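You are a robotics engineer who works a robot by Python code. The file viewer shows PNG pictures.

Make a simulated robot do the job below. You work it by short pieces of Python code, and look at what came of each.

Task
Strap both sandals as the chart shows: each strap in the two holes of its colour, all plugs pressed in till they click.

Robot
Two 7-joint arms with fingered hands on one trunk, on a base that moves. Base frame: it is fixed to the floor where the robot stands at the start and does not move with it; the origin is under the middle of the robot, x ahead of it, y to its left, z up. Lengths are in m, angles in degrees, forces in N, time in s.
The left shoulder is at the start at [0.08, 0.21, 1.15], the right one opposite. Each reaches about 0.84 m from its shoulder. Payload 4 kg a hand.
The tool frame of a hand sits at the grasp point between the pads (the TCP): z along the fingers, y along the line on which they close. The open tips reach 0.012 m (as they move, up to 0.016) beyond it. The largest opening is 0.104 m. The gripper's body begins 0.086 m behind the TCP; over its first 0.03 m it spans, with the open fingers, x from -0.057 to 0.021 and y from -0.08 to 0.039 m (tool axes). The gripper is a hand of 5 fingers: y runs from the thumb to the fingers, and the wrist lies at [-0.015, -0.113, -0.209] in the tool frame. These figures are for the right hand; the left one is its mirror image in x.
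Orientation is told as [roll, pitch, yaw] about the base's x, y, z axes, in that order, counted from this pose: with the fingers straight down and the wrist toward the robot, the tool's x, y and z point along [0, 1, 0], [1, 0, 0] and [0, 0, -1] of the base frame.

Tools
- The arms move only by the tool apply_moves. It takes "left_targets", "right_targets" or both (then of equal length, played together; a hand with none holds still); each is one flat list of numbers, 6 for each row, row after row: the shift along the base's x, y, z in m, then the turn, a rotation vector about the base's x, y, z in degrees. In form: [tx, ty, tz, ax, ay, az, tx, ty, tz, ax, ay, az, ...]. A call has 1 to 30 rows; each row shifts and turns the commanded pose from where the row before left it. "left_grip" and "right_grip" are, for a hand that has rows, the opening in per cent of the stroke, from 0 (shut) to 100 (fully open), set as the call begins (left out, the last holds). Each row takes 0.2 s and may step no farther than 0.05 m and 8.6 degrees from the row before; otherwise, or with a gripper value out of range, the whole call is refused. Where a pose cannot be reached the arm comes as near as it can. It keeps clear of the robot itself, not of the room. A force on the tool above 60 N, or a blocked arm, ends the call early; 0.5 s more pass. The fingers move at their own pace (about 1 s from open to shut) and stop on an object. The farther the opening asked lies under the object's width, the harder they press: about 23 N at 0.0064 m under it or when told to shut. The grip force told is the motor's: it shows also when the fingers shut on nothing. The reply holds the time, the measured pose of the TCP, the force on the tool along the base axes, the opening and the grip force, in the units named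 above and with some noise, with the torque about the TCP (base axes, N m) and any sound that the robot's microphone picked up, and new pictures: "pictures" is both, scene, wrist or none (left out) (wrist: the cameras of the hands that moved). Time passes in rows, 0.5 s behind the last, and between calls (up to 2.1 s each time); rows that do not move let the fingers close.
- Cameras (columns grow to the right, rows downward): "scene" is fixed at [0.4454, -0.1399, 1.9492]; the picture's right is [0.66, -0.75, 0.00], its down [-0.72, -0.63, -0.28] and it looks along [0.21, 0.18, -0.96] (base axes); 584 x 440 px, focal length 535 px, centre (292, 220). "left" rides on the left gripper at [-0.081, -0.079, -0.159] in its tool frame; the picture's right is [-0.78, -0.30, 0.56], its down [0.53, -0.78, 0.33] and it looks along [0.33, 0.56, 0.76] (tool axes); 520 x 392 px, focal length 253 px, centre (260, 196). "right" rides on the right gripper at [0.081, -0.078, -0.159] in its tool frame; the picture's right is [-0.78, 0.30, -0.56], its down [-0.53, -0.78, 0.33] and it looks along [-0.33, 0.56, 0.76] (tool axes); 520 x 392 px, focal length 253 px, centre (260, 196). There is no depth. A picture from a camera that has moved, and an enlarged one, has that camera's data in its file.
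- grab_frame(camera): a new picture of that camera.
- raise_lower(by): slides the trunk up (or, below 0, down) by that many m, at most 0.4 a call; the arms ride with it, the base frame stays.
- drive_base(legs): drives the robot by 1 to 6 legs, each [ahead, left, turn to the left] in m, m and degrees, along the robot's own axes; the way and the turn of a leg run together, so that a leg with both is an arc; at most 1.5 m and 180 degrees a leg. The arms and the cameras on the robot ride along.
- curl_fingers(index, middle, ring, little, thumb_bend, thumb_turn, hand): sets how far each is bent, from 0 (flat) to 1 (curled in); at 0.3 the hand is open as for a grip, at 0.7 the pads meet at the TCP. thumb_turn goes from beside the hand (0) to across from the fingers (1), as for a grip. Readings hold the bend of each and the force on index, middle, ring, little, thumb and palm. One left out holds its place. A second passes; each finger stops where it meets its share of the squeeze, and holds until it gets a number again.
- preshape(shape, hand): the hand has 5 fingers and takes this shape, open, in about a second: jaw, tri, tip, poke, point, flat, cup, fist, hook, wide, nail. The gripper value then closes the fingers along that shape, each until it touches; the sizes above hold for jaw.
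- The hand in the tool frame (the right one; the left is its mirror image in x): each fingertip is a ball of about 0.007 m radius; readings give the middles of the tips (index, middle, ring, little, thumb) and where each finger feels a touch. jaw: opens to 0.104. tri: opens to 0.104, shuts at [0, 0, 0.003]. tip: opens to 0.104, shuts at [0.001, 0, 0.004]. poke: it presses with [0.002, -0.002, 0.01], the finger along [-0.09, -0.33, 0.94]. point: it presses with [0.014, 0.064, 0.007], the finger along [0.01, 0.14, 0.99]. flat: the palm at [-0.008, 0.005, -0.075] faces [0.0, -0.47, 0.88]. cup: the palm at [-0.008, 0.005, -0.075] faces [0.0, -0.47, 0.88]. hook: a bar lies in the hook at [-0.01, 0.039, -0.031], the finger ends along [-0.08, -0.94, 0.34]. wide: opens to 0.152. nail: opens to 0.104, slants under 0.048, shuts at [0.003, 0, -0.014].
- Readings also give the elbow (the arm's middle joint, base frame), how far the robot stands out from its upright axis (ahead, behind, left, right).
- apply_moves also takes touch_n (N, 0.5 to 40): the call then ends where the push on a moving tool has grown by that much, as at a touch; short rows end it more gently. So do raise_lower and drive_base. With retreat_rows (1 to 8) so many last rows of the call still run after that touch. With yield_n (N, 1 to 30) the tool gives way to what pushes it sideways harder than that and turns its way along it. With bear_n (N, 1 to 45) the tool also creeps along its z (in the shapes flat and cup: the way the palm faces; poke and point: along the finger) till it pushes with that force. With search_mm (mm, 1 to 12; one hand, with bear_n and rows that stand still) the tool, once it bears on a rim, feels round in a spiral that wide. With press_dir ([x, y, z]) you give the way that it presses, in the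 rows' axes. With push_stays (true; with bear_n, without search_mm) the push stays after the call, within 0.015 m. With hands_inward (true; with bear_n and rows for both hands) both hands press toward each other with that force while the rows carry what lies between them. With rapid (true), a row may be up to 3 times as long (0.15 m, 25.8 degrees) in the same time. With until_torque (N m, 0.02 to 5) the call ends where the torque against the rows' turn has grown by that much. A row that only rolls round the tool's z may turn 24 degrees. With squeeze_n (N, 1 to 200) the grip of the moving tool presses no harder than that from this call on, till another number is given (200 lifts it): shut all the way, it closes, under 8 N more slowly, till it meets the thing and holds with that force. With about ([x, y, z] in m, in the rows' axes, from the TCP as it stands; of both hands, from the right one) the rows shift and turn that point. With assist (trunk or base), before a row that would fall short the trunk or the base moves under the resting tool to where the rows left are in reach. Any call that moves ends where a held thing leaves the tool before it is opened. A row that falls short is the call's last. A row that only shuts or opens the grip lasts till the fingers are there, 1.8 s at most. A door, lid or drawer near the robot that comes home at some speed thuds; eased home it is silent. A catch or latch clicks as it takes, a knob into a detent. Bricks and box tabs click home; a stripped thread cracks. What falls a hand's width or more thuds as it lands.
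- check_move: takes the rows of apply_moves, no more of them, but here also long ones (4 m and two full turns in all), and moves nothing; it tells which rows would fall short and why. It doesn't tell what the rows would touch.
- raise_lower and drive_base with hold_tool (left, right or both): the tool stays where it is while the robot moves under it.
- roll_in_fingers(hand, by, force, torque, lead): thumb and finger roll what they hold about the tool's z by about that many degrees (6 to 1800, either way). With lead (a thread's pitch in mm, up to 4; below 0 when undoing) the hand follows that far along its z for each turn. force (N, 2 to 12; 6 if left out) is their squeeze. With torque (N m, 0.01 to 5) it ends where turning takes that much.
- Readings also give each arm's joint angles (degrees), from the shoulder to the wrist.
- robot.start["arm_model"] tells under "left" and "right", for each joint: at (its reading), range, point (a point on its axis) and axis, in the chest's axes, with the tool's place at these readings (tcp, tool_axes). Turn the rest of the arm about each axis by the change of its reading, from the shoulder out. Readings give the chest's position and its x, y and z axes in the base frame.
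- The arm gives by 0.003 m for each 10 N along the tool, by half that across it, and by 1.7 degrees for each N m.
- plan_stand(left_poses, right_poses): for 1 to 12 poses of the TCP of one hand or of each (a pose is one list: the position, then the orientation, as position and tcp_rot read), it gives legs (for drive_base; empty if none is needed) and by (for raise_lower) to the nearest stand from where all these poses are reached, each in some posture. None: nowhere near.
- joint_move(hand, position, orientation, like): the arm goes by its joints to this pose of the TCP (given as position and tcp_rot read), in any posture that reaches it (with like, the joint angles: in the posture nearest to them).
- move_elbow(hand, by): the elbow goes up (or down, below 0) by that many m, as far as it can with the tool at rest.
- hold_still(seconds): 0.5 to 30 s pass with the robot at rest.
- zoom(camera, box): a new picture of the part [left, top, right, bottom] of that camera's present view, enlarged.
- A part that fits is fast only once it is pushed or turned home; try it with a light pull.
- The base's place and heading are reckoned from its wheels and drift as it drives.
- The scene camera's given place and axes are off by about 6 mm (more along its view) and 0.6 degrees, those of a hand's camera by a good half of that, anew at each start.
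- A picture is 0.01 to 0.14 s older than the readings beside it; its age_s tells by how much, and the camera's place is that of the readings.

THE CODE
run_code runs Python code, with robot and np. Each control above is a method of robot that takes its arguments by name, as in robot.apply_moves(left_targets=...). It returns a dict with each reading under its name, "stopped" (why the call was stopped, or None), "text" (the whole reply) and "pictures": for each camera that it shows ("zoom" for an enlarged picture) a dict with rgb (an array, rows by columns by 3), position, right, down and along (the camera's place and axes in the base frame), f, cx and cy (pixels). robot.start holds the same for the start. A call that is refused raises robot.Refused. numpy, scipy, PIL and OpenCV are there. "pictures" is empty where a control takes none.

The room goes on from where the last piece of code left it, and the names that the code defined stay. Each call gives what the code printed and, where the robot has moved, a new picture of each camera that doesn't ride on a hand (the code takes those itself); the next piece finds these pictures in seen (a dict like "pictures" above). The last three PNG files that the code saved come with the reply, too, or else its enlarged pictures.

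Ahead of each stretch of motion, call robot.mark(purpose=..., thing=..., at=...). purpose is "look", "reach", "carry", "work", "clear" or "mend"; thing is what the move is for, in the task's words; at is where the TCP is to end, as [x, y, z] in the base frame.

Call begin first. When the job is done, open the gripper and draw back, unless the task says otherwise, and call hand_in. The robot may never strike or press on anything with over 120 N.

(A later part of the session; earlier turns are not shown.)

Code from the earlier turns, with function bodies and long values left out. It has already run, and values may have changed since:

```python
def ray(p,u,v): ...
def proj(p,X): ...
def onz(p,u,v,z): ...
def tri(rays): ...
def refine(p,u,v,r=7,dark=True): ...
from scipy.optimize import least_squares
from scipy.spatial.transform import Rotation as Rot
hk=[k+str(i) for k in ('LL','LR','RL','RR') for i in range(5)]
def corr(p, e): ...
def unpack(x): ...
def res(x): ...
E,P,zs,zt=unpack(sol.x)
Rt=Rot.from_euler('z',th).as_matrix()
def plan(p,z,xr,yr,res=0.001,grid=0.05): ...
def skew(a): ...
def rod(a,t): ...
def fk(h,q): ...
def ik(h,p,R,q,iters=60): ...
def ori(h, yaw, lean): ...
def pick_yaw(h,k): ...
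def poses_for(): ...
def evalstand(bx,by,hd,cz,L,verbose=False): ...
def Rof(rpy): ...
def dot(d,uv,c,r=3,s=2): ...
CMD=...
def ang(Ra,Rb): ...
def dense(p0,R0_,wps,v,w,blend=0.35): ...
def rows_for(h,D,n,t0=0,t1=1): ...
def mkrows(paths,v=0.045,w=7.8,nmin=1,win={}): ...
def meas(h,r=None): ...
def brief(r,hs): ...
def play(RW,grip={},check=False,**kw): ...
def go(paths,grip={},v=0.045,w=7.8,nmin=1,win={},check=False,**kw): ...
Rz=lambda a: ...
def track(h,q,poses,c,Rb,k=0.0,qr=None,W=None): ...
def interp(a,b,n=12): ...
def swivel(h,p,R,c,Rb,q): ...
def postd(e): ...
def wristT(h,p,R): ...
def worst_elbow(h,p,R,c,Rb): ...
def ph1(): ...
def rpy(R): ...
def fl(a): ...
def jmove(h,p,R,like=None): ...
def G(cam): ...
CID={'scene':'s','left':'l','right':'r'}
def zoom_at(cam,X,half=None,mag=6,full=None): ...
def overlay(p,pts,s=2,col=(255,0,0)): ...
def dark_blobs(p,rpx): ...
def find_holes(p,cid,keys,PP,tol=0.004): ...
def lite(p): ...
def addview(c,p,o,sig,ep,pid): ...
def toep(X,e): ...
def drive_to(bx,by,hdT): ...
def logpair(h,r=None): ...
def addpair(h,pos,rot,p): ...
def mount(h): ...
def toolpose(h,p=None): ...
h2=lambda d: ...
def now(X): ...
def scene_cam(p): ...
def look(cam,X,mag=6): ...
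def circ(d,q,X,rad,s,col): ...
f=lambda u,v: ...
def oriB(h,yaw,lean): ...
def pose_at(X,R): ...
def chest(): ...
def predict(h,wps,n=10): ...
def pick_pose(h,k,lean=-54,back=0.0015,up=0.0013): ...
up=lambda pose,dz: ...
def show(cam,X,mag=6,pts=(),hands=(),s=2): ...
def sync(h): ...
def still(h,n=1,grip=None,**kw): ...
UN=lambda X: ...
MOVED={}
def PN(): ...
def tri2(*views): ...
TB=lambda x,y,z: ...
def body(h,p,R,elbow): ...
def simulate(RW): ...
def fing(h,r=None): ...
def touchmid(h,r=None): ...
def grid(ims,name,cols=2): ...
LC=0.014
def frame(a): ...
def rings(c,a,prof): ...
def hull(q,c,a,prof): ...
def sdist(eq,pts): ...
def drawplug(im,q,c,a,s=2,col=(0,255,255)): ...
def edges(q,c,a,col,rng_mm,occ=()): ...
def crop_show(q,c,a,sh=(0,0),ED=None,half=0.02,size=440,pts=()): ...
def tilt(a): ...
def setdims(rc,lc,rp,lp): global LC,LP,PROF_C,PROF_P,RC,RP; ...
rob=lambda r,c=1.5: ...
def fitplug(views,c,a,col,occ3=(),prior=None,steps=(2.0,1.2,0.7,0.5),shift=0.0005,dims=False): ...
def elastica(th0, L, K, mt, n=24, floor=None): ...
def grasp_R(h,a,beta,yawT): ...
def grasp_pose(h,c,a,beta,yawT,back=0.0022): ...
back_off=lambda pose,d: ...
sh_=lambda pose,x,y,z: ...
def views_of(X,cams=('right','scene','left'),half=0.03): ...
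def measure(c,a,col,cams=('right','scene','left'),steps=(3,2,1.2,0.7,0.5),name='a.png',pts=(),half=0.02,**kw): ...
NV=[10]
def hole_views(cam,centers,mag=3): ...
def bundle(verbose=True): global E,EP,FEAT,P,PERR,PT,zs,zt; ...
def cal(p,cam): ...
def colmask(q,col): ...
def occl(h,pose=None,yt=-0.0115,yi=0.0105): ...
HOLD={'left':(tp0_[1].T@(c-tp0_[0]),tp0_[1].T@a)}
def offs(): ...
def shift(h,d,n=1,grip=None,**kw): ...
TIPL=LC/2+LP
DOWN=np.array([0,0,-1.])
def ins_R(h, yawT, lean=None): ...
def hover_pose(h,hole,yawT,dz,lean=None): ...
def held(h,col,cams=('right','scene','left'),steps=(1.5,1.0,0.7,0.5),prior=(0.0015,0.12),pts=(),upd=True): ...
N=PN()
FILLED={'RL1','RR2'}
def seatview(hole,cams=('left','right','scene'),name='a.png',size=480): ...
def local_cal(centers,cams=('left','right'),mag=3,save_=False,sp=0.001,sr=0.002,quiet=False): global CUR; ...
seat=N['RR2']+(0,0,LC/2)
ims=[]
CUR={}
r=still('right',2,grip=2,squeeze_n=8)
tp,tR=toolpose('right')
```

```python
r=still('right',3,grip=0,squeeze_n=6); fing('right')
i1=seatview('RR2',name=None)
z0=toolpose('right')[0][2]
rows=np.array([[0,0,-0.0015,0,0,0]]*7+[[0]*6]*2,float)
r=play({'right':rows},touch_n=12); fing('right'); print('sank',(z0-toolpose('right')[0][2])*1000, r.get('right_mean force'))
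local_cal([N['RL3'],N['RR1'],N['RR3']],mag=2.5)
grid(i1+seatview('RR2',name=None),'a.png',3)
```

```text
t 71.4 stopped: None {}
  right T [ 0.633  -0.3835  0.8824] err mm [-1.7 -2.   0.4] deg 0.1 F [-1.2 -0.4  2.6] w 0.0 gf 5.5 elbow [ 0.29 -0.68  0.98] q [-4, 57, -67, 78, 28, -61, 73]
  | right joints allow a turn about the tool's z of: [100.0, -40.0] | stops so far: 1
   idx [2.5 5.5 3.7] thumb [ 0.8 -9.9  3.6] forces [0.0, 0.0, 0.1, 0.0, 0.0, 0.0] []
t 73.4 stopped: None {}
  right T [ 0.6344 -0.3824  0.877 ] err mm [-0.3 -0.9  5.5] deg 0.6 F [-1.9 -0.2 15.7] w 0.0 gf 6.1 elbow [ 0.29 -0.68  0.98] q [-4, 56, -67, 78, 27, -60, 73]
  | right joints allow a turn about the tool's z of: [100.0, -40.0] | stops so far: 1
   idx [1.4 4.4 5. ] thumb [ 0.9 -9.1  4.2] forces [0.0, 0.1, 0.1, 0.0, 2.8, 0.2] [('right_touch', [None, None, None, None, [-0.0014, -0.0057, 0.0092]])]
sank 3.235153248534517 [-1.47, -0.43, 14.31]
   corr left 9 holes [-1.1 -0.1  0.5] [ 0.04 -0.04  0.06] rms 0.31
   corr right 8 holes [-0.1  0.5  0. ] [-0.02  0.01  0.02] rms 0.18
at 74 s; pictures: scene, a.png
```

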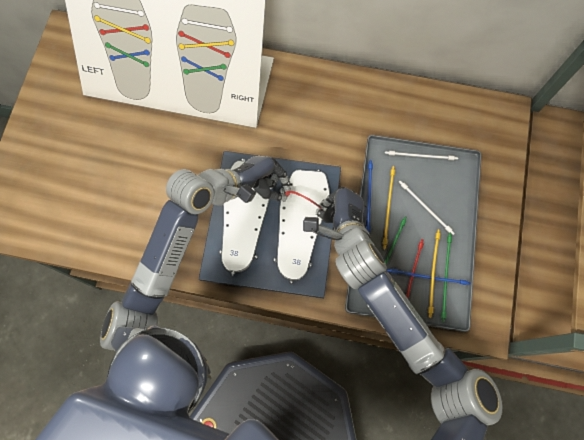

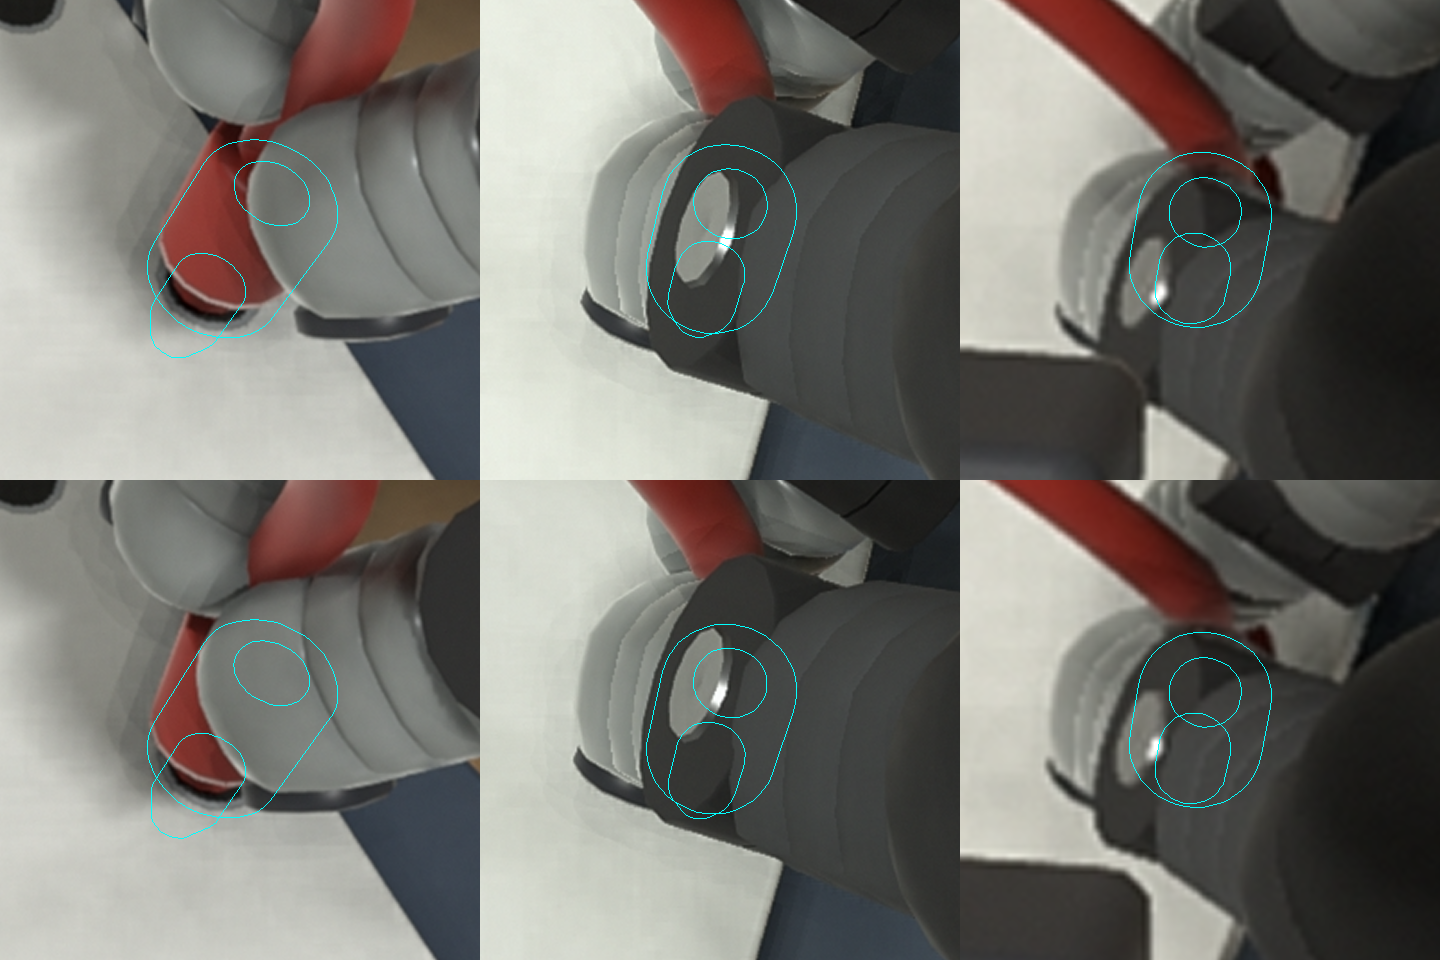

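```python
z0=toolpose('right')[0][2]
o=TB(-0.0007,0,0)
rows=np.array([[o[0],o[1],-0.0008,0,0,0]]*2+[[0,0,-0.001,0,0,0]]*3+[[0]*6]*2,float)
r=play({'right':rows},touch_n=12); fing('right'); print('sank',(z0-toolpose('right')[0][2])*1000, r.get('right_mean force'))
local_cal([N['RL3'],N['RR1'],N['RR3']],mag=2.5)
seatview('RR2');
```

```text
t 75.7 stopped: None {'heard': 'snap'}
  right T [ 0.633  -0.3816  0.8749] err mm [-0.2 -0.1  8. ] deg 0.8 F [-1.4  1.8 14.7] w 0.0 gf 5.3 elbow [ 0.29 -0.68  0.98] q [-4, 56, -69, 78, 27, -59, 74]
  | right joints allow a turn about the tool's z of: [100.0, -40.0] | heard: snap | stops so far: 1
   idx [2.1 3.7 4.6] thumb [ 2.  -9.9  4. ] forces [0.3, 0.0, 0.0, 0.0, 1.5, 0.0] [('right_touch', [[-0.0028, 0.002, 0.0094], None, None, None, [-0.002, -0.0064, 0.0086]])]
sank 3.9377008259324775 [-1.97, 0.02, 15.37]
   corr left 8 holes [-1.1 -0.2  0.5] [ 0.04 -0.03  0.06] rms 0.32
   corr right 8 holes [-0.6 -0.1  0.5] [ 0.   -0.04 -0.  ] rms 0.24
at 76 s; pictures: scene, a.png
```

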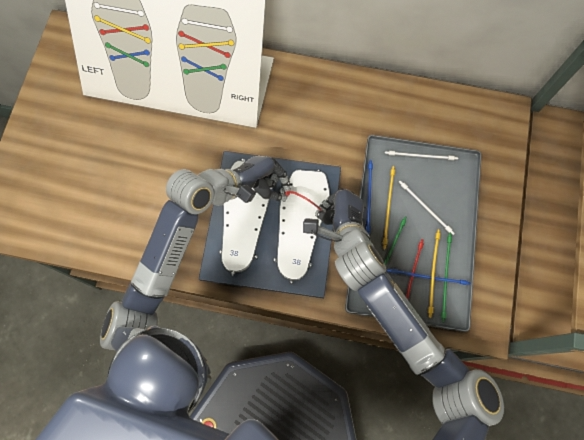

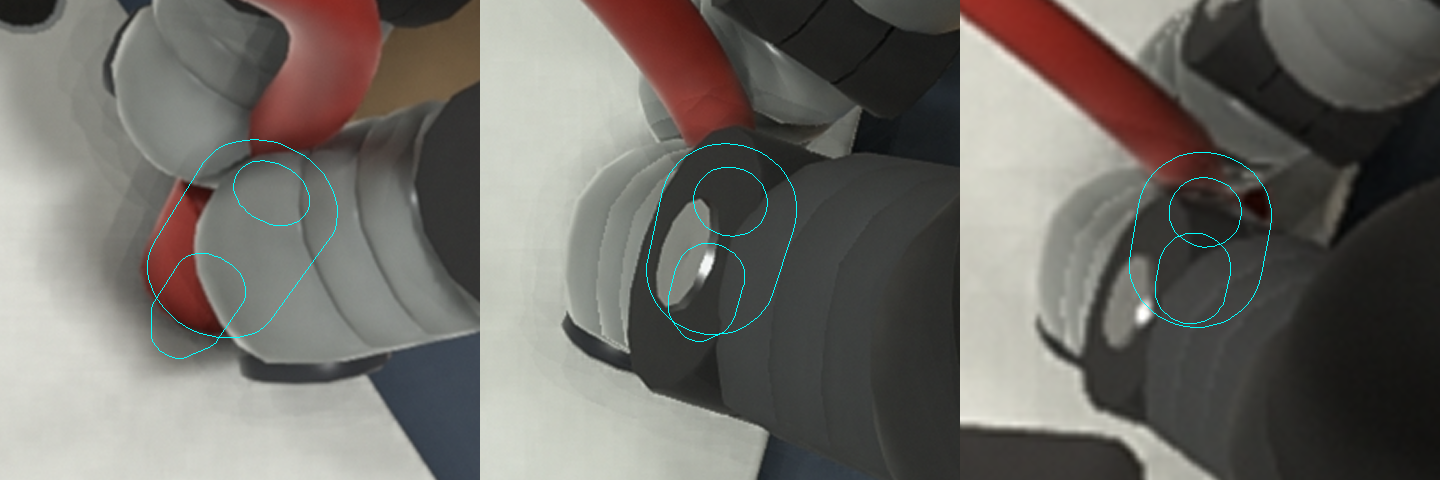

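```python
z0=toolpose('right')[0][2]
r=shift('right',[0,0,0.008],2); CUR={}
print('rose',(toolpose('right')[0][2]-z0)*1000)
rows=np.array([[0,0,0.001,0,0,0]]*4+[[0]*6]*2,float)
r=play({'right':rows},touch_n=5); fing('right'); print('rose',(toolpose('right')[0][2]-z0)*1000, r.get('right_mean force'))
local_cal([N['RL3'],N['RR1'],N['RR3']],mag=2.5)
seatview('RR2');
```

```text
t 76.5 stopped: None {}
  right T [ 0.6329 -0.3825  0.8755] err mm [-0.4 -1.   0.6] deg 0.3 F [-1.   0.2  6.4] w 0.0 gf 6.0 elbow [ 0.29 -0.67  0.98] q [-4, 56, -68, 78, 27, -60, 74]
  | right joints allow a turn about the tool's z of: [100.0, -40.0] | stops so far: 1
rose 0.8340777298303514
t 77.8 stopped: None {}
  right T [ 0.632  -0.3838  0.8769] err mm [-1.2 -2.4 -2. ] deg 0.1 F [-1.7  1.2  2.5] w 0.0 gf 6.1 elbow [ 0.29 -0.68  0.99] q [-4, 57, -68, 79, 28, -61, 74]
  | right joints allow a turn about the tool's z of: [100.0, -40.0] | stops so far: 1
   idx [2.1 5.9 5.5] thumb [ 1.7 -8.3  4.4] forces [0.1, 0.0, 0.1, 0.1, 0.0, 0.0] []
rose 3.5351495063992155 [-1.65, 0.52, 1.88]
   corr left 9 holes [-1.1 -0.2  0.5] [ 0.03 -0.03  0.06] rms 0.30
   corr right 8 holes [-0.3 -0.1  1.5] [-0.01 -0.02  0.02] rms 0.39
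at 78 s; pictures: scene, a.png
```

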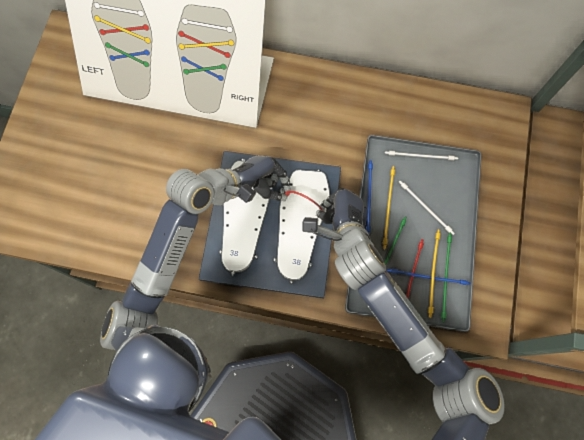

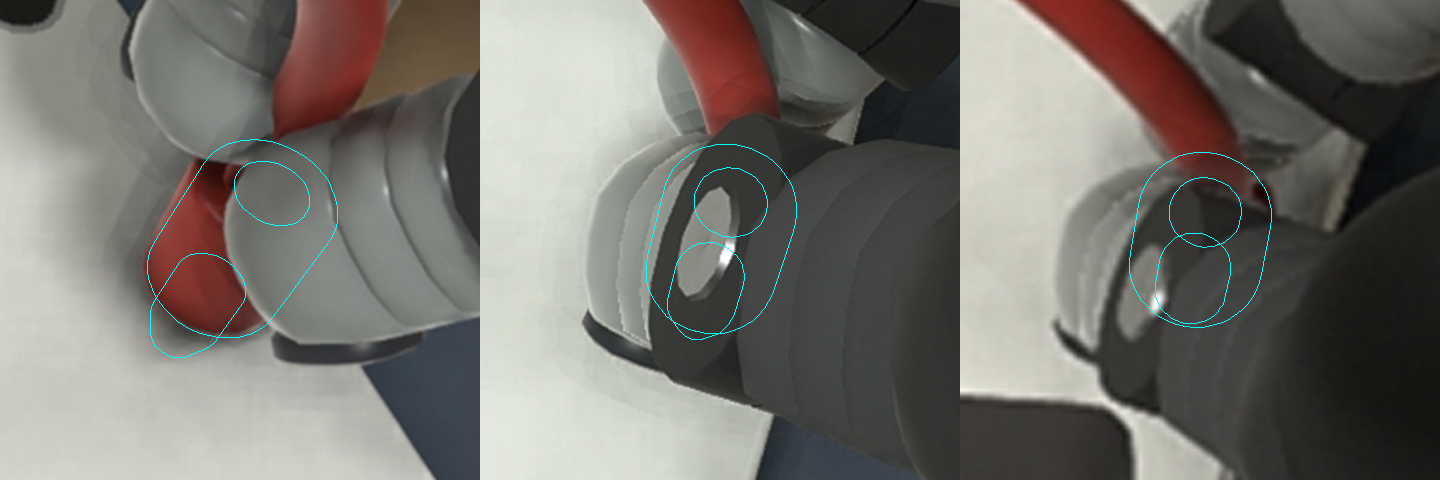

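```python
rows=np.array([[0,0,0.0015,0,0,0]]*4+[[0]*6]*2,float)
r=play({'right':rows},touch_n=6); CUR={}; fing('right'); print('rose',(toolpose('right')[0][2]-z0)*1000, r.get('right_mean force'))
local_cal([N['RL3'],N['RR1'],N['RR3']],mag=2.5)
seatview('RR2');
```

```text
t 79.5 stopped: None {}
  right T [ 0.6327 -0.3823  0.881 ] err mm [-0.6 -0.9 -3.9] deg 0.1 F [-1.2  0.2 -0.8] w 0.0 gf 4.2 elbow [ 0.29 -0.67  0.98] q [-4, 57, -68, 79, 28, -61, 73]
  | right joints allow a turn about the tool's z of: [100.0, -40.0] | stops so far: 1
   idx [2.1 5.2 4.3] thumb [  1.3 -10.2   5.1] forces [0.1, 0.1, 0.1, 0.1, 0.0, 0.0] []
rose 7.565866288098189 [-0.58, 0.37, -1.9]
   corr left 8 holes [-0.1  0.7  2.9] [-0.2  -0.14  0.18] rms 1.40
   corr right 8 holes [0.4 1.  1.4] [-0.11 -0.06  0.16] rms 1.11
at 80 s; pictures: scene, a.png
```

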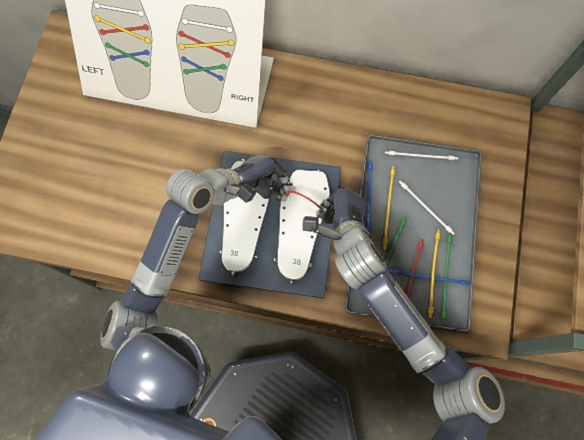

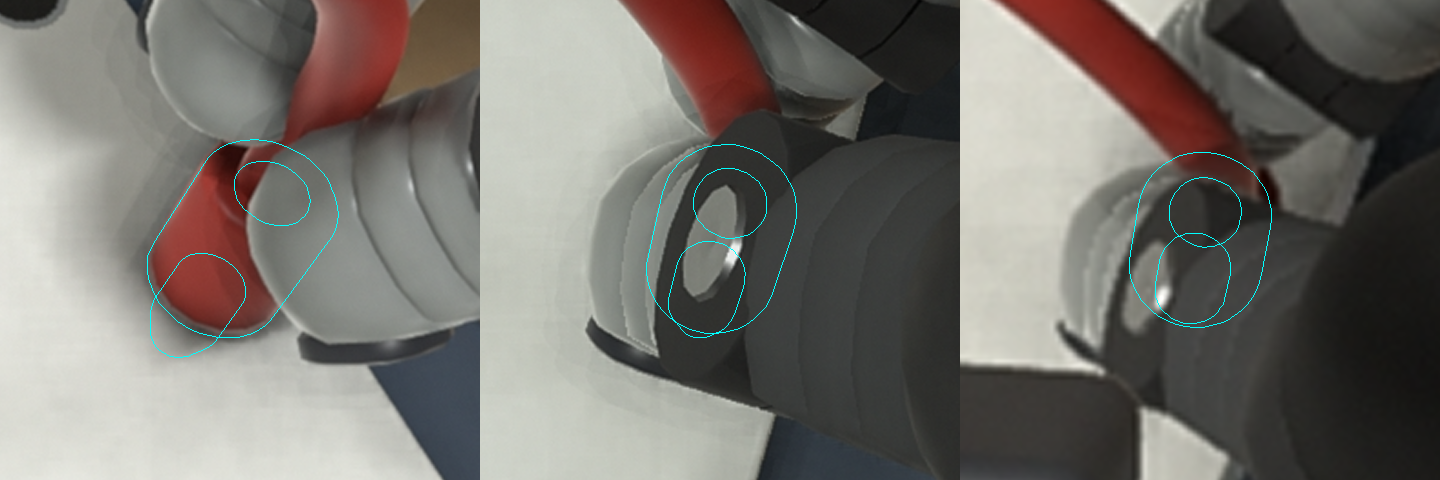

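```python
r=shift('right',[0,0,-0.004],2)
robot.mark(purpose='clear',thing='red strap, outer plug',at=fl(CMD['right'][0]))
r=still('right',1,grip=16); CUR={}
local_cal([N['RL3'],N['RR1'],N['RR3']],mag=2.5)
cA,aA,i1=held('left','R',pts=[N['RL1']]);print('A tip - hole',(Rt.T@(cA+TIPL*aA-N['RL1'])*1000).round(1))
grid(i1+seatview('RR2',name=None,size=440),'a.png',3); fing('left')
Sz=look('scene',(N['RL2']+N['RR2'])/2,4); o=find_holes(Sz['raw'],'s',[k for k in hk if k not in FILLED],P,0.004)
print({k:(Rt.T@(onz(Sz,*uv,zs)-N[k])*1000).round(1)[:2].tolist() for k,uv in o.items()})
```

```text
t 80.3 stopped: None {}
  right T [ 0.632  -0.3834  0.878 ] err mm [-1.2 -2.  -2.9] deg 0.1 F [0.9 1.  0. ] w 0.0 gf 2.9 elbow [ 0.29 -0.67  0.98] q [-4, 56, -68, 79, 28, -61, 74]
  | right joints allow a turn about the tool's z of: [100.0, -40.0] | stops so far: 1
t 81.5 stopped: None {}
  right T [ 0.6317 -0.3831  0.878 ] err mm [-1.6 -1.6 -2.9] deg 0.2 F [-0.2 -0.2  0.6] w 0.0145 gf 0.0 elbow [ 0.29 -0.67  0.98] q [-4, 57, -68, 79, 28, -61, 74]
  | right joints allow a turn about the tool's z of: [100.0, -40.0] | stops so far: 1
   corr left 9 holes [-1.   0.9  1.6] [ 0.09 -0.05 -0.01] rms 1.11
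   corr right 8 holes [-0.1  0.6  0.9] [ 0.03  0.12 -0.14] rms 0.82
 plug [ 0.6592 -0.3031  0.8734] axisT [ 0.043  0.188 -0.981] tilt from down 11.1 shifts [[-0.1, -0.1], [0.2, 0.2], [-0.1, 0.0]] edges [33, 25, 26]
   in tool [-3.3  0.8  5.1] [ 0.74  -0.017  0.672]
A tip - hole [-0.8  0.4  5.1]
   idx [-0.9  9.1  3.9] thumb [-0.8 -9.3  3.1] forces [2.7, 0.1, 0.0, 0.0, 2.8, 0.0] [('left_touch', [[-0.0022, 0.0043, 0.0057], None, None, None, [-0.0026, -0.0035, 0.0055]])]
{'LR2': [-0.0, 0.0], 'LR3': [-0.0, 0.1], 'LR4': [-0.0, 0.1], 'RL2': [-0.2, -0.7], 'RL3': [-0.2, -0.6], 'RL4': [-0.2, -0.6], 'RR0': [-0.3, -0.9], 'RR4': [-0.3, -0.7]}
at 82 s; pictures: scene, a.png
```

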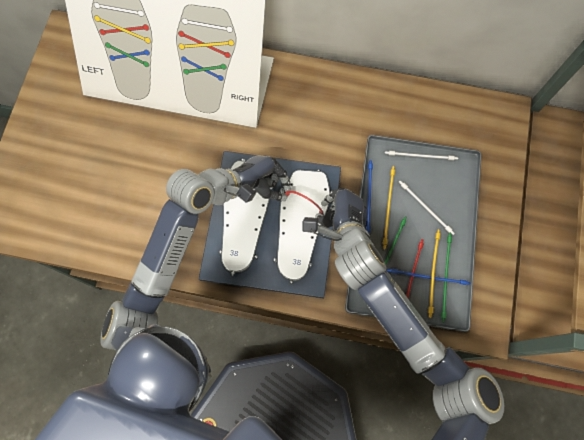

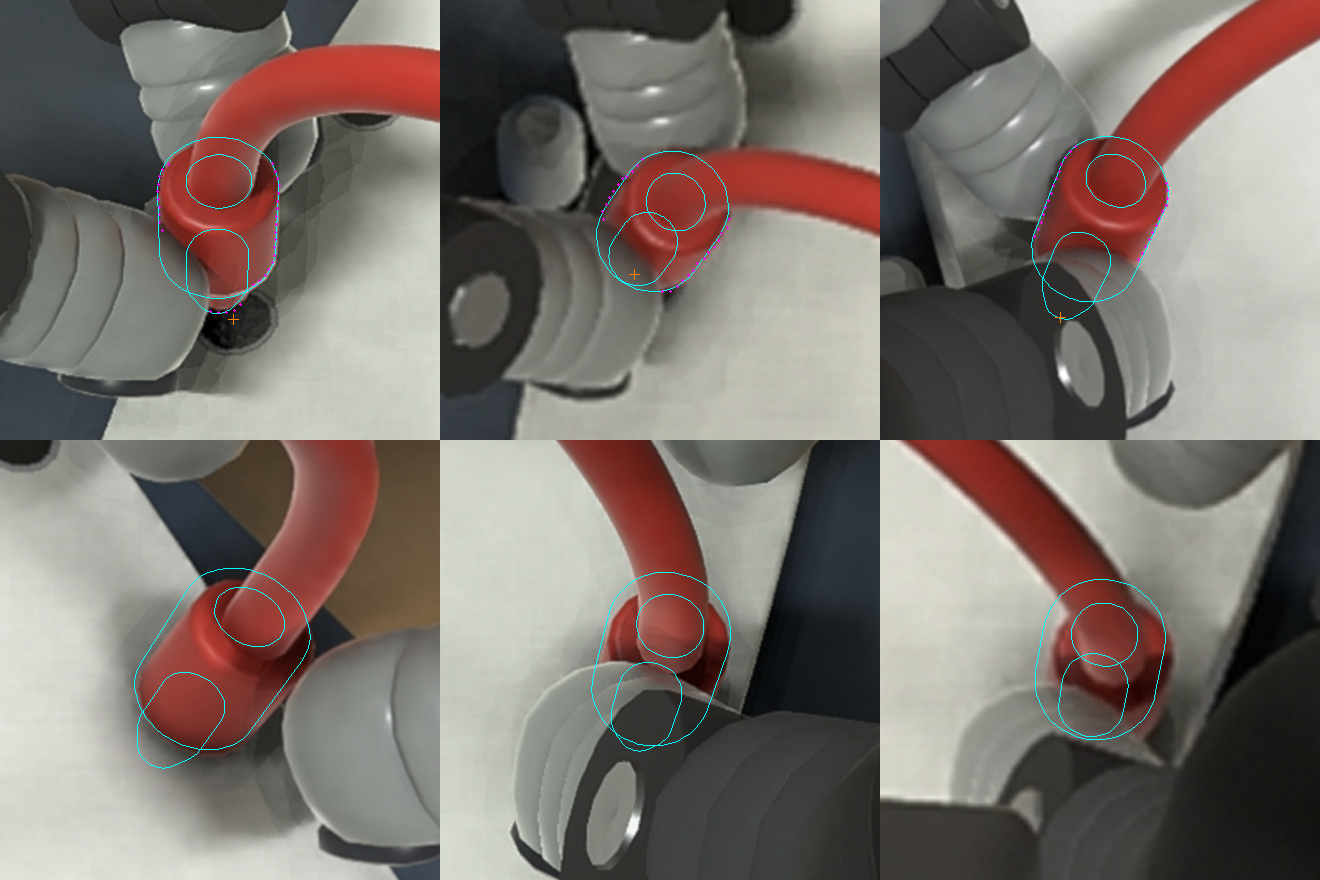

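```python
SOLE={'L':np.zeros(3),'R':np.zeros(3)}
def PN():
    d={k:now(v) for k,v in P.items()}; d.update({k:now(v) for k,v in MOVED.items()})
    for k in hk:
        c_=(P[k[0]+'L2']+P[k[0]+'R2'])/2; e=SOLE[k[0]]; d[k]=now(c_+Rot.from_euler('z',e[2]).apply(P[k]-c_)+(e[0],e[1],0))
    return d
def sole_update():
    Sz=look('scene',(PN()['LR2']+PN()['RL2'])/2,3.4); raw=Sz['raw']; q=corr(raw,E['s'])
    o=find_holes(raw,'s',[k for k in hk if k not in FILLED],P,0.003)
    for s_ in 'LR':
        ks=[k for k in o if k[0]==s_]
        if not ks: continue
        c_=(P[s_+'L2']+P[s_+'R2'])/2; Y=np.array([onz(q,*o[k],zs) for k in ks]); X_=np.array([P[k] for k in ks]); old=SOLE[s_]
        f=lambda e:np.r_[rob(((c_+Rot.from_euler('z',e[2]).apply(X_-c_)+(e[0],e[1],0)-Y)[:,:2]/0.00015).ravel(),3),(e-old)/np.array([.001,.001,.004])]
        e0=np.r_[np.median(Y-X_,0)[:2],0]; SOLE[s_]=least_squares(f,e0,x_scale=1e-3).x
    print('   soles',{s_:((Rt.T@np.r_[e[:2],0])[:2]*1000).round(1).tolist()+[round(np.degrees(e[2]),2),sum(k[0]==s_ for k in o)] for s_,e in SOLE.items()})
sole_update();N=PN()
local_cal([N['RL3'],N['RR1'],N['RR3']],mag=2.5)
cA,aA,i1=held('left','R',pts=[N['RL1']]);d=N['RL1']-(cA+TIPL*aA);print('A tip - hole',(Rt.T@-d*1000).round(1))
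robot.mark(purpose='work',thing='red strap, inner plug',at=fl(CMD['left'][0]-(0,0,0.011)))
lat=aA*TIPL;lat[2]=0
rows=np.array([[d[0],d[1],d[2]+0.002,0,0,0],[0,0,-0.002,0,0,0],[0,0,-0.002,0,0,0]]+[[lat[0]/3,lat[1]/3,-0.001,0,0,0]]*3+[[0,0,-0.001,0,0,0]]*2)
r=play({'left':rows},touch_n=3); fing('left')
local_cal([N['RL3'],N['RR1'],N['RR3']],mag=2.5)
tp,tR=toolpose('left')
cA,aA,i1=measure(tp+tR@HOLD['left'][0],(DOWN+tR@HOLD['left'][1])/2,'R',name='a.png',steps=(2,1.2,0.7,0.5),occ3=occl('left'),prior=(0.002,0.2),pts=[N['RL1']])
print('A base - hole',(Rt.T@(cA+LC/2*aA-N['RL1'])*1000).round(1))
```

```text
soles {'L': [0.0, 0.0, np.float64(-0.03), 5], 'R': [-0.2, -0.7, np.float64(-0.1), 5]}
   corr left 9 holes [-0.6  0.3  1. ] [ 0.02 -0.02  0.06] rms 0.30
   corr right 8 holes [1.1 0.6 0.4] [-0.02  0.01 -0.04] rms 0.36
 plug [ 0.6596 -0.3035  0.8732] axisT [ 0.047  0.192 -0.98 ] tilt from down 11.4 shifts [[-0.1, 0.0], [0.0, -0.1], [0.1, -0.0]] edges [33, 27, 26]
   in tool [-3.4  1.2  5.5] [ 0.744 -0.015  0.668]
A tip - hole [-0.3  0.8  4.9]
t 83.6 stopped: None {}
  left T [ 0.661  -0.2965  0.8634] err mm [-0.2 -1.5  0.1] deg 0.5 F [-0.   0.5  2.3] w 0.0052 gf 2.8 elbow [ 0.32 -0.05  0.9 ] q [86, 32, -66, 101, 61, -70, 15]
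  | left joints allow a turn about the tool's z of: [170.0, -160.0] | stops so far: 1
   idx [-1.6  8.7  3.9] thumb [-1.7 -8.9  2.5] forces [1.9, 0.0, 0.0, 0.0, 2.4, 0.0] [('left_touch', [[-0.0029, 0.0043, 0.0055], None, None, None, [-0.0025, -0.0044, 0.0071]])]
   corr left 9 holes [ 0.6 -0.2 -0.2] [-0.02  0.04  0.05] rms 0.24
   corr right 8 holes [1.  0.6 0.4] [-0.02  0.02 -0.04] rms 0.31
 plug [ 0.6615 -0.3039  0.8624] axisT [ 0.026  0.242 -0.97 ] tilt from down 14.1 shifts [[-0.2, -0.2], [0.4, 0.3], [0.0, 0.0]] edges [37, 31, 0]
A base - hole [ 1.  -1.1  3.3]
at 84 s; pictures: scene, a.png
```

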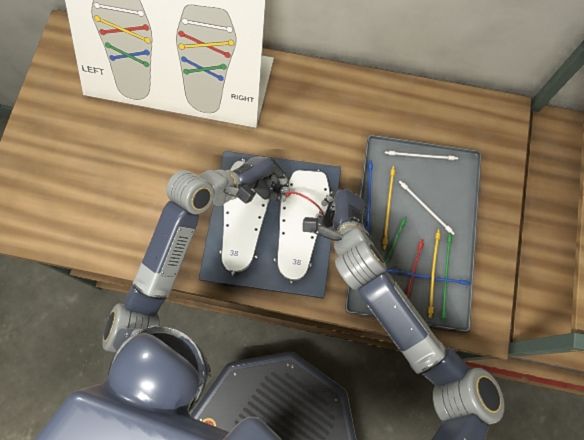

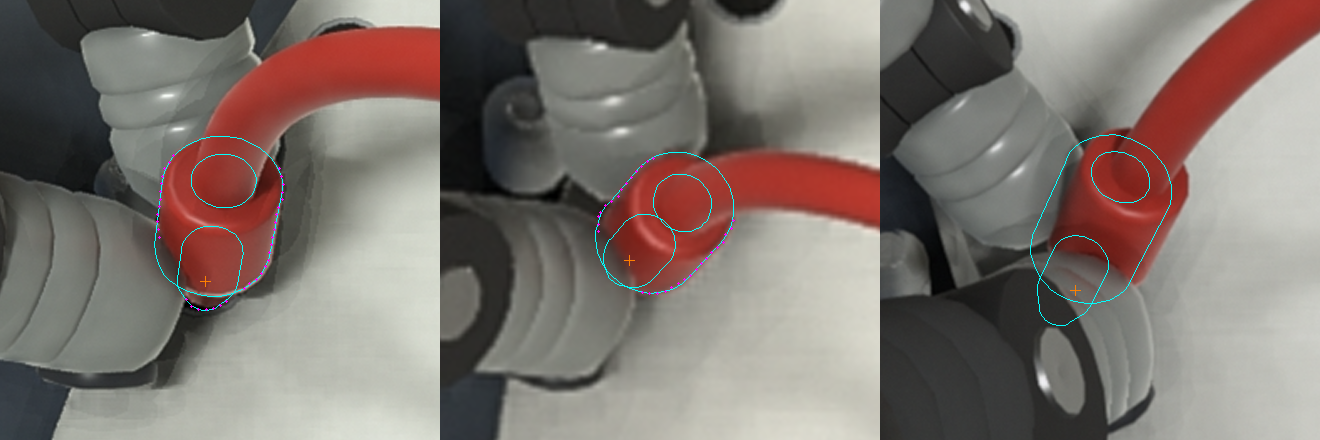

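```python
GCc={'right':np.array([0.001,-0.0008,0.004]),'left':np.array([-0.001,0.0003,0.004])}
def truepose(h):
    # tool pose with the local (hole-based) correction
    raw=G(h); tp,tR=toolpose(h,raw); q1=corr(raw,E[CID[h]]); q2=cal(raw,h)
    M1=np.array([q1['right'],q1['down'],q1['along']]).T;M2=np.array([q2['right'],q2['down'],q2['along']]).T; dR=M2@M1.T
    return q2['position']+dR@(tp-q1['position']),dR@tR
tp,tR=truepose('left'); inward=(N['RR2']-N['RL1']);inward/=np.linalg.norm(inward)
tgt=N['RL1']+(0,0,0.0033+LC+0.008)+0.003*inward; d=tgt-(tp+tR@GCc['left']); print(Rt.T@d*1000)
rows=np.array([[0]*6,[0]*6,[0,0,d[2]/2,0,0,0],[d[0],d[1],d[2]/2,0,0,0]],float)
r=play({'left':rows},grip={'left':14}); fing('left')
local_cal([N['RL3'],N['RR1'],N['RR3']],mag=2.5)
tp,tR=truepose('left')
cA,aA,i1=measure(N['RL1']+(0,0,0.0105)+0.001*inward,DOWN-0.1*inward,'R',name='a.png',steps=(2.5,1.5,0.7,0.5),prior=(0.002,0.2),pts=[N['RL1'],tp+tR@GCc['left']])
print('A base - hole',(Rt.T@(cA+LC/2*aA-N['RL1'])*1000).round(1),'pinch - cord',(Rt.T@(tp+tR@GCc['left']-(cA-0.015*aA))*1000).round(1))
```

```text
[-1.99544106 -6.02392037 16.53190415]
t 85.5 stopped: None {}
  left T [ 0.6583 -0.302   0.8793] err mm [-0.9 -1.  -0.6] deg 0.5 F [ 0.3  0.3 -0.8] w 0.0136 gf 0.0 elbow [ 0.33 -0.04  0.9 ] q [84, 34, -65, 103, 61, -71, 18]
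  | left joints allow a turn about the tool's z of: [170.0, -160.0] | stops so far: 1
   idx [-1.  13.8  4.1] thumb [ -0.9 -14.7   3.5] forces [0.0, 0.0, 0.0, 0.0, 0.0, 0.0] []
   corr left 9 holes [-0.9  0.8 -0.7] [-0.   -0.03  0.13] rms 1.53
   corr right 8 holes [ 0.  -0.8  0.4] [ 0.03 -0.04  0.01] rms 0.28
 plug [ 0.6604 -0.3045  0.8644] axisT [ 0.05   0.228 -0.972] tilt from down 13.5 shifts [[-0.4, -0.0], [0.1, -0.2], [0.4, -0.1]] edges [33, 32, 30]
A base - hole [ 0.2 -1.8  5.2] pinch - cord [-1.6  2.8 -2.2]
at 86 s; pictures: scene, a.png
```

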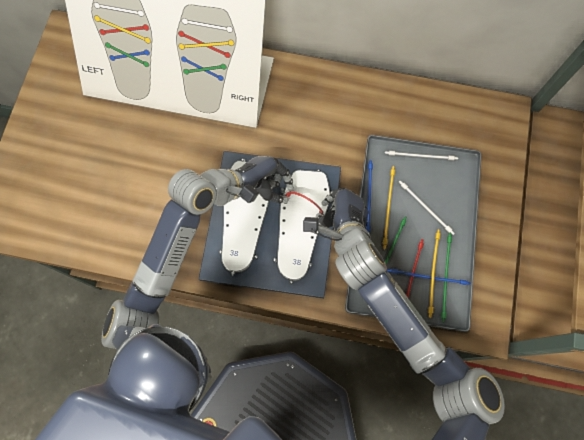

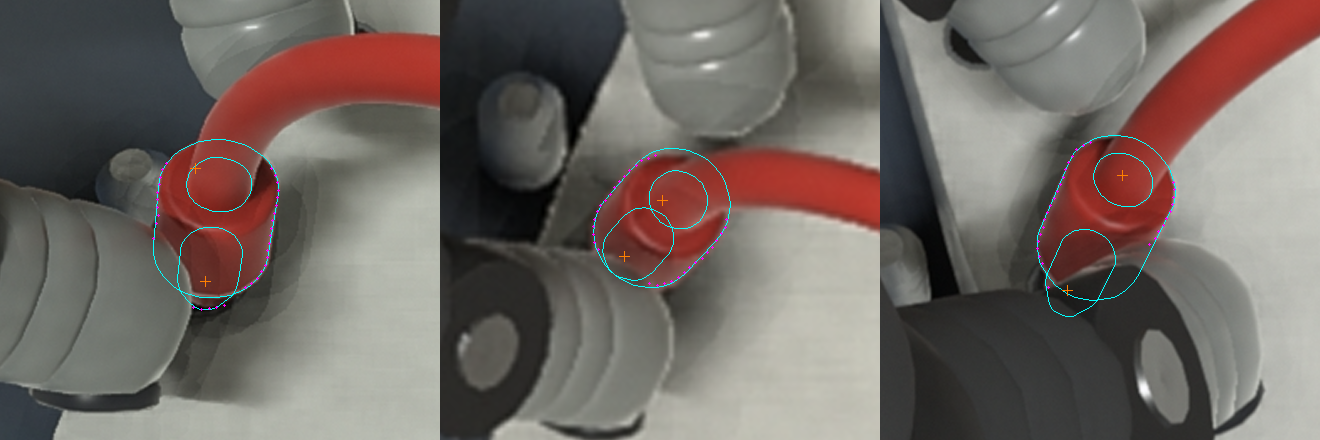

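```python
def local_cal(centers,cams=('left','right'),mag=2.5,save_=False,sp=0.001,sr=0.0015,quiet=False):
    global CUR
    CUR={}; N=PN(); msg=[]
    for cam in cams:
        ob=[];seen_=set()
        for X in centers:
            q=look(cam,X,mag); o=find_holes(q['raw'],CID[cam],[k for k in hk if k not in seen_ and k not in FILLED],N,0.004); p=lite(q['raw'])
            ob+=[(p,k,uv) for k,uv in o.items()]; seen_|=set(o)
        if not ob: msg.append(cam+' no holes'); continue
        while True:
            f=lambda e:np.concatenate([(proj(corr(p,E[CID[cam]]+e),N[k])-uv)/0.6 for p,k,uv in ob]+[e/np.array([sp]*3+[sr]*3)])
            s=least_squares(f,np.zeros(6),x_scale=1e-3); er=np.linalg.norm(s.fun[:-6].reshape(-1,2),axis=1)
            if er.max()>2.2 and len(ob)>3: ob.pop(int(er.argmax()))
            else: break
        NV[0]+=1; pid=CID[cam]+str(NV[0]); PERR[pid]=s.x; CUR[cam]=pid
        msg.append('%s %d holes %s rms %.2f'%(cam,len(ob),(s.x[:3]*1000).round(1),np.sqrt((s.fun**2).mean())))
    if not quiet: print('   corr',' | '.join(msg))
d=(cA-0.015*aA)-(tp+tR@GCc['left'])+0.0005*inward
r=shift('left',d)
r=still('left',3,grip=0,squeeze_n=6); fing('left')
HC=[N['RL3'],N['RR1'],N['RR3']]
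local_cal(HC); tp,tR=truepose('left')
d=N['RL1']-(tp+tR@GCc['left']); print((Rt.T@d*1000).round(1))
i1=seatview('RL1',cams=('right','left','scene'),name=None)
rows=np.array([[d[0]/3,d[1]/3,-0.0005,0,0,0]]*3)
r=play({'left':rows}); fing('left')
local_cal(HC); tp,tR=truepose('left');print('pinch-hole',(Rt.T@(tp+tR@GCc['left']-N['RL1'])*1000).round(1))
grid(i1+seatview('RL1',cams=('right','left','scene'),name=None),'a.png',3)
```

```text
t 86.0 stopped: None {}
  left T [ 0.6607 -0.3052  0.8818] err mm [ 0.1 -0.9 -0.3] deg 0.5 F [-0.1 -0.2 -0.7] w 0.0141 gf 0.1 elbow [ 0.33 -0.04  0.9 ] q [83, 34, -65, 103, 61, -71, 19]
  | left joints allow a turn about the tool's z of: [170.0, -160.0] | stops so far: 1
t 87.6 stopped: None {}
  left T [ 0.6607 -0.3051  0.8829] err mm [ 0.1 -0.8  0.8] deg 0.5 F [-0.4 -1.8  2.5] w 0.0 gf 6.2 elbow [ 0.34 -0.04  0.9 ] q [83, 34, -65, 103, 61, -71, 19]
  | left joints allow a turn about the tool's z of: [170.0, -160.0] | stops so far: 1
   idx [-1.6  5.3  4.6] thumb [-0.2 -9.9  5.4] forces [0.0, 0.1, 0.0, 0.0, 0.0, 0.0] []
   corr left 8 holes [-0.5  0.6  0. ] rms 0.22 | right 9 holes [-0.  -0.8  0.4] rms 0.27
[  0.4   7.  -27.2]
t 90.1 stopped: None {}
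  left T [ 0.6605 -0.2972  0.8827] err mm [-0.5  0.   2.1] deg 0.5 F [-0.4 -0.2  4.6] w 0.0 gf 5.8 elbow [ 0.34 -0.04  0.9 ] q [84, 34, -65, 102, 62, -71, 18]
  | left joints allow a turn about the tool's z of: [170.0, -160.0] | stops so far: 1
   idx [-1.6  5.3  4.6] thumb [-0.2 -9.9  5.4] forces [0.0, 0.1, 0.1, 0.0, 0.1, 0.0] []
   corr left 8 holes [0.4 0.3 0.2] rms 0.24 | right 9 holes [-0.  -0.8  0.3] rms 0.27
pinch-hole [-0.  1. 27.]
at 90 s; pictures: scene, a.png
```

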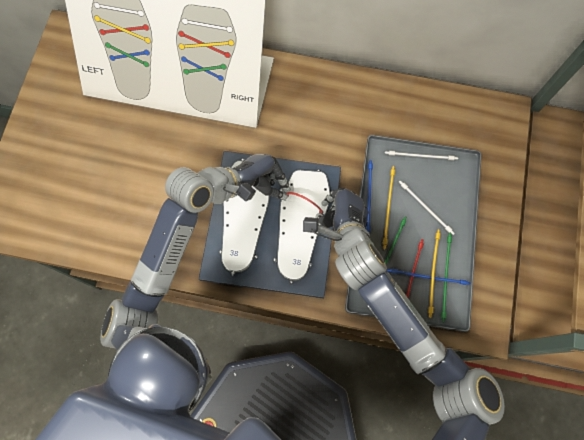

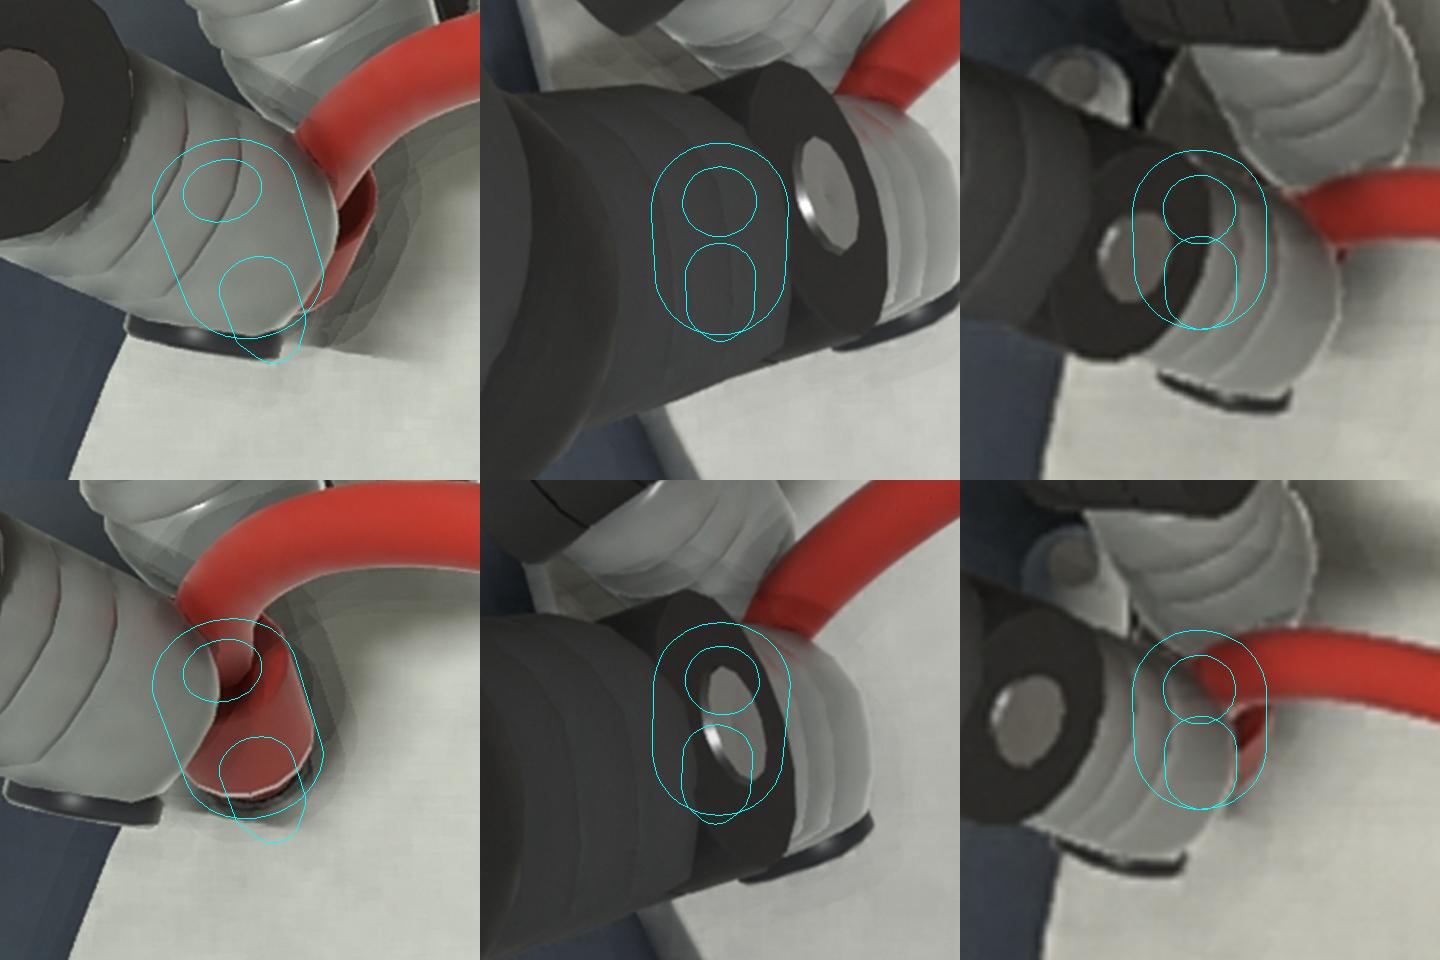

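```python
z0=toolpose('left')[0][2]
rows=np.array([[0,0,-0.002,0,0,0]]*6+[[0]*6]*1,float)
r=play({'left':rows},touch_n=20); fing('left'); print('sank',(z0-toolpose('left')[0][2])*1000)
local_cal(HC); tp,tR=truepose('left');print('pinch-hole',(Rt.T@(tp+tR@GCc['left']-N['RL1'])*1000).round(1))
seatview('RL1',cams=('right','left','scene'));
```

```text
t 91.8 stopped: None {'heard': 'snap'}
  left T [ 0.6609 -0.2974  0.8742] err mm [-0.1 -0.1  5.6] deg 0.8 F [ 0.1  0.1 12.9] w 0.0 gf 5.1 elbow [ 0.33 -0.04  0.9 ] q [85, 33, -65, 101, 61, -70, 16]
  | left joints allow a turn about the tool's z of: [170.0, -160.0] | heard: snap | stops so far: 1
   idx [-0.2  6.4  5.2] thumb [-1.5 -8.7  4.7] forces [0.0, 0.1, 0.0, 0.0, 0.4, 0.0] [('left_touch', [None, None, None, None, [0.0033, -0.0052, 0.0101]])]
sank 7.514526989776837
   corr left 8 holes [-0.6  0.4  0.9] rms 0.28 | right 9 holes [-0.4  0.9  0.4] rms 0.28
pinch-hole [ 0.4  1.3 18.9]
at 92 s; pictures: scene, a.png
```

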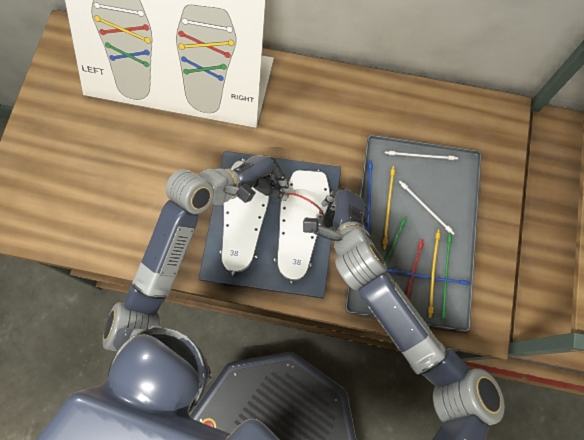

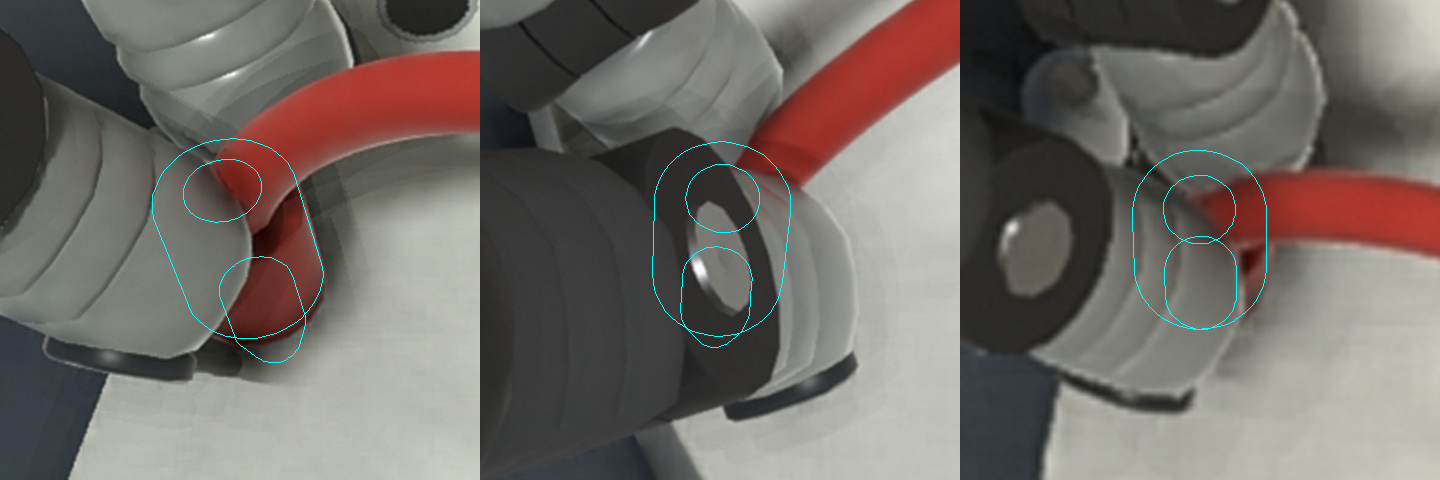

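```python
def pull(h,d):
    rows=np.array([[0,0,d*0.45,0,0,0],[0,0,d*0.35,0,0,0],[0,0,d*0.2,0,0,0]]+[[0]*6]*3,float)
    r=play({h:rows}); F=r.get(h+'_mean force'); print('   pull: mean force',F); return F[2]
Fz=pull('left',0.0145)
local_cal(HC); i1=seatview('RL1',cams=('right','left','scene'),name=None)
grid(i1,'a.png',3)
```

```text
t 93.2 stopped: None {}
  left T [ 0.6624 -0.2982  0.8826] err mm [ 1.4 -0.9 -0.5] deg 0.5 F [ 0.7  0.6 -0.2] w 0.0 gf 3.2 elbow [ 0.34 -0.04  0.9 ] q [84, 35, -65, 102, 62, -71, 18]
  | left joints allow a turn about the tool's z of: [170.0, -160.0] | stops so far: 1
   pull: mean force [0.44, 0.59, -0.8]
   corr left 5 holes [-0.  -0.1  0.4] rms 0.35 | right 6 holes [-1.2 -0.4  1.5] rms 0.64
at 93 s; pictures: scene, a.png
```

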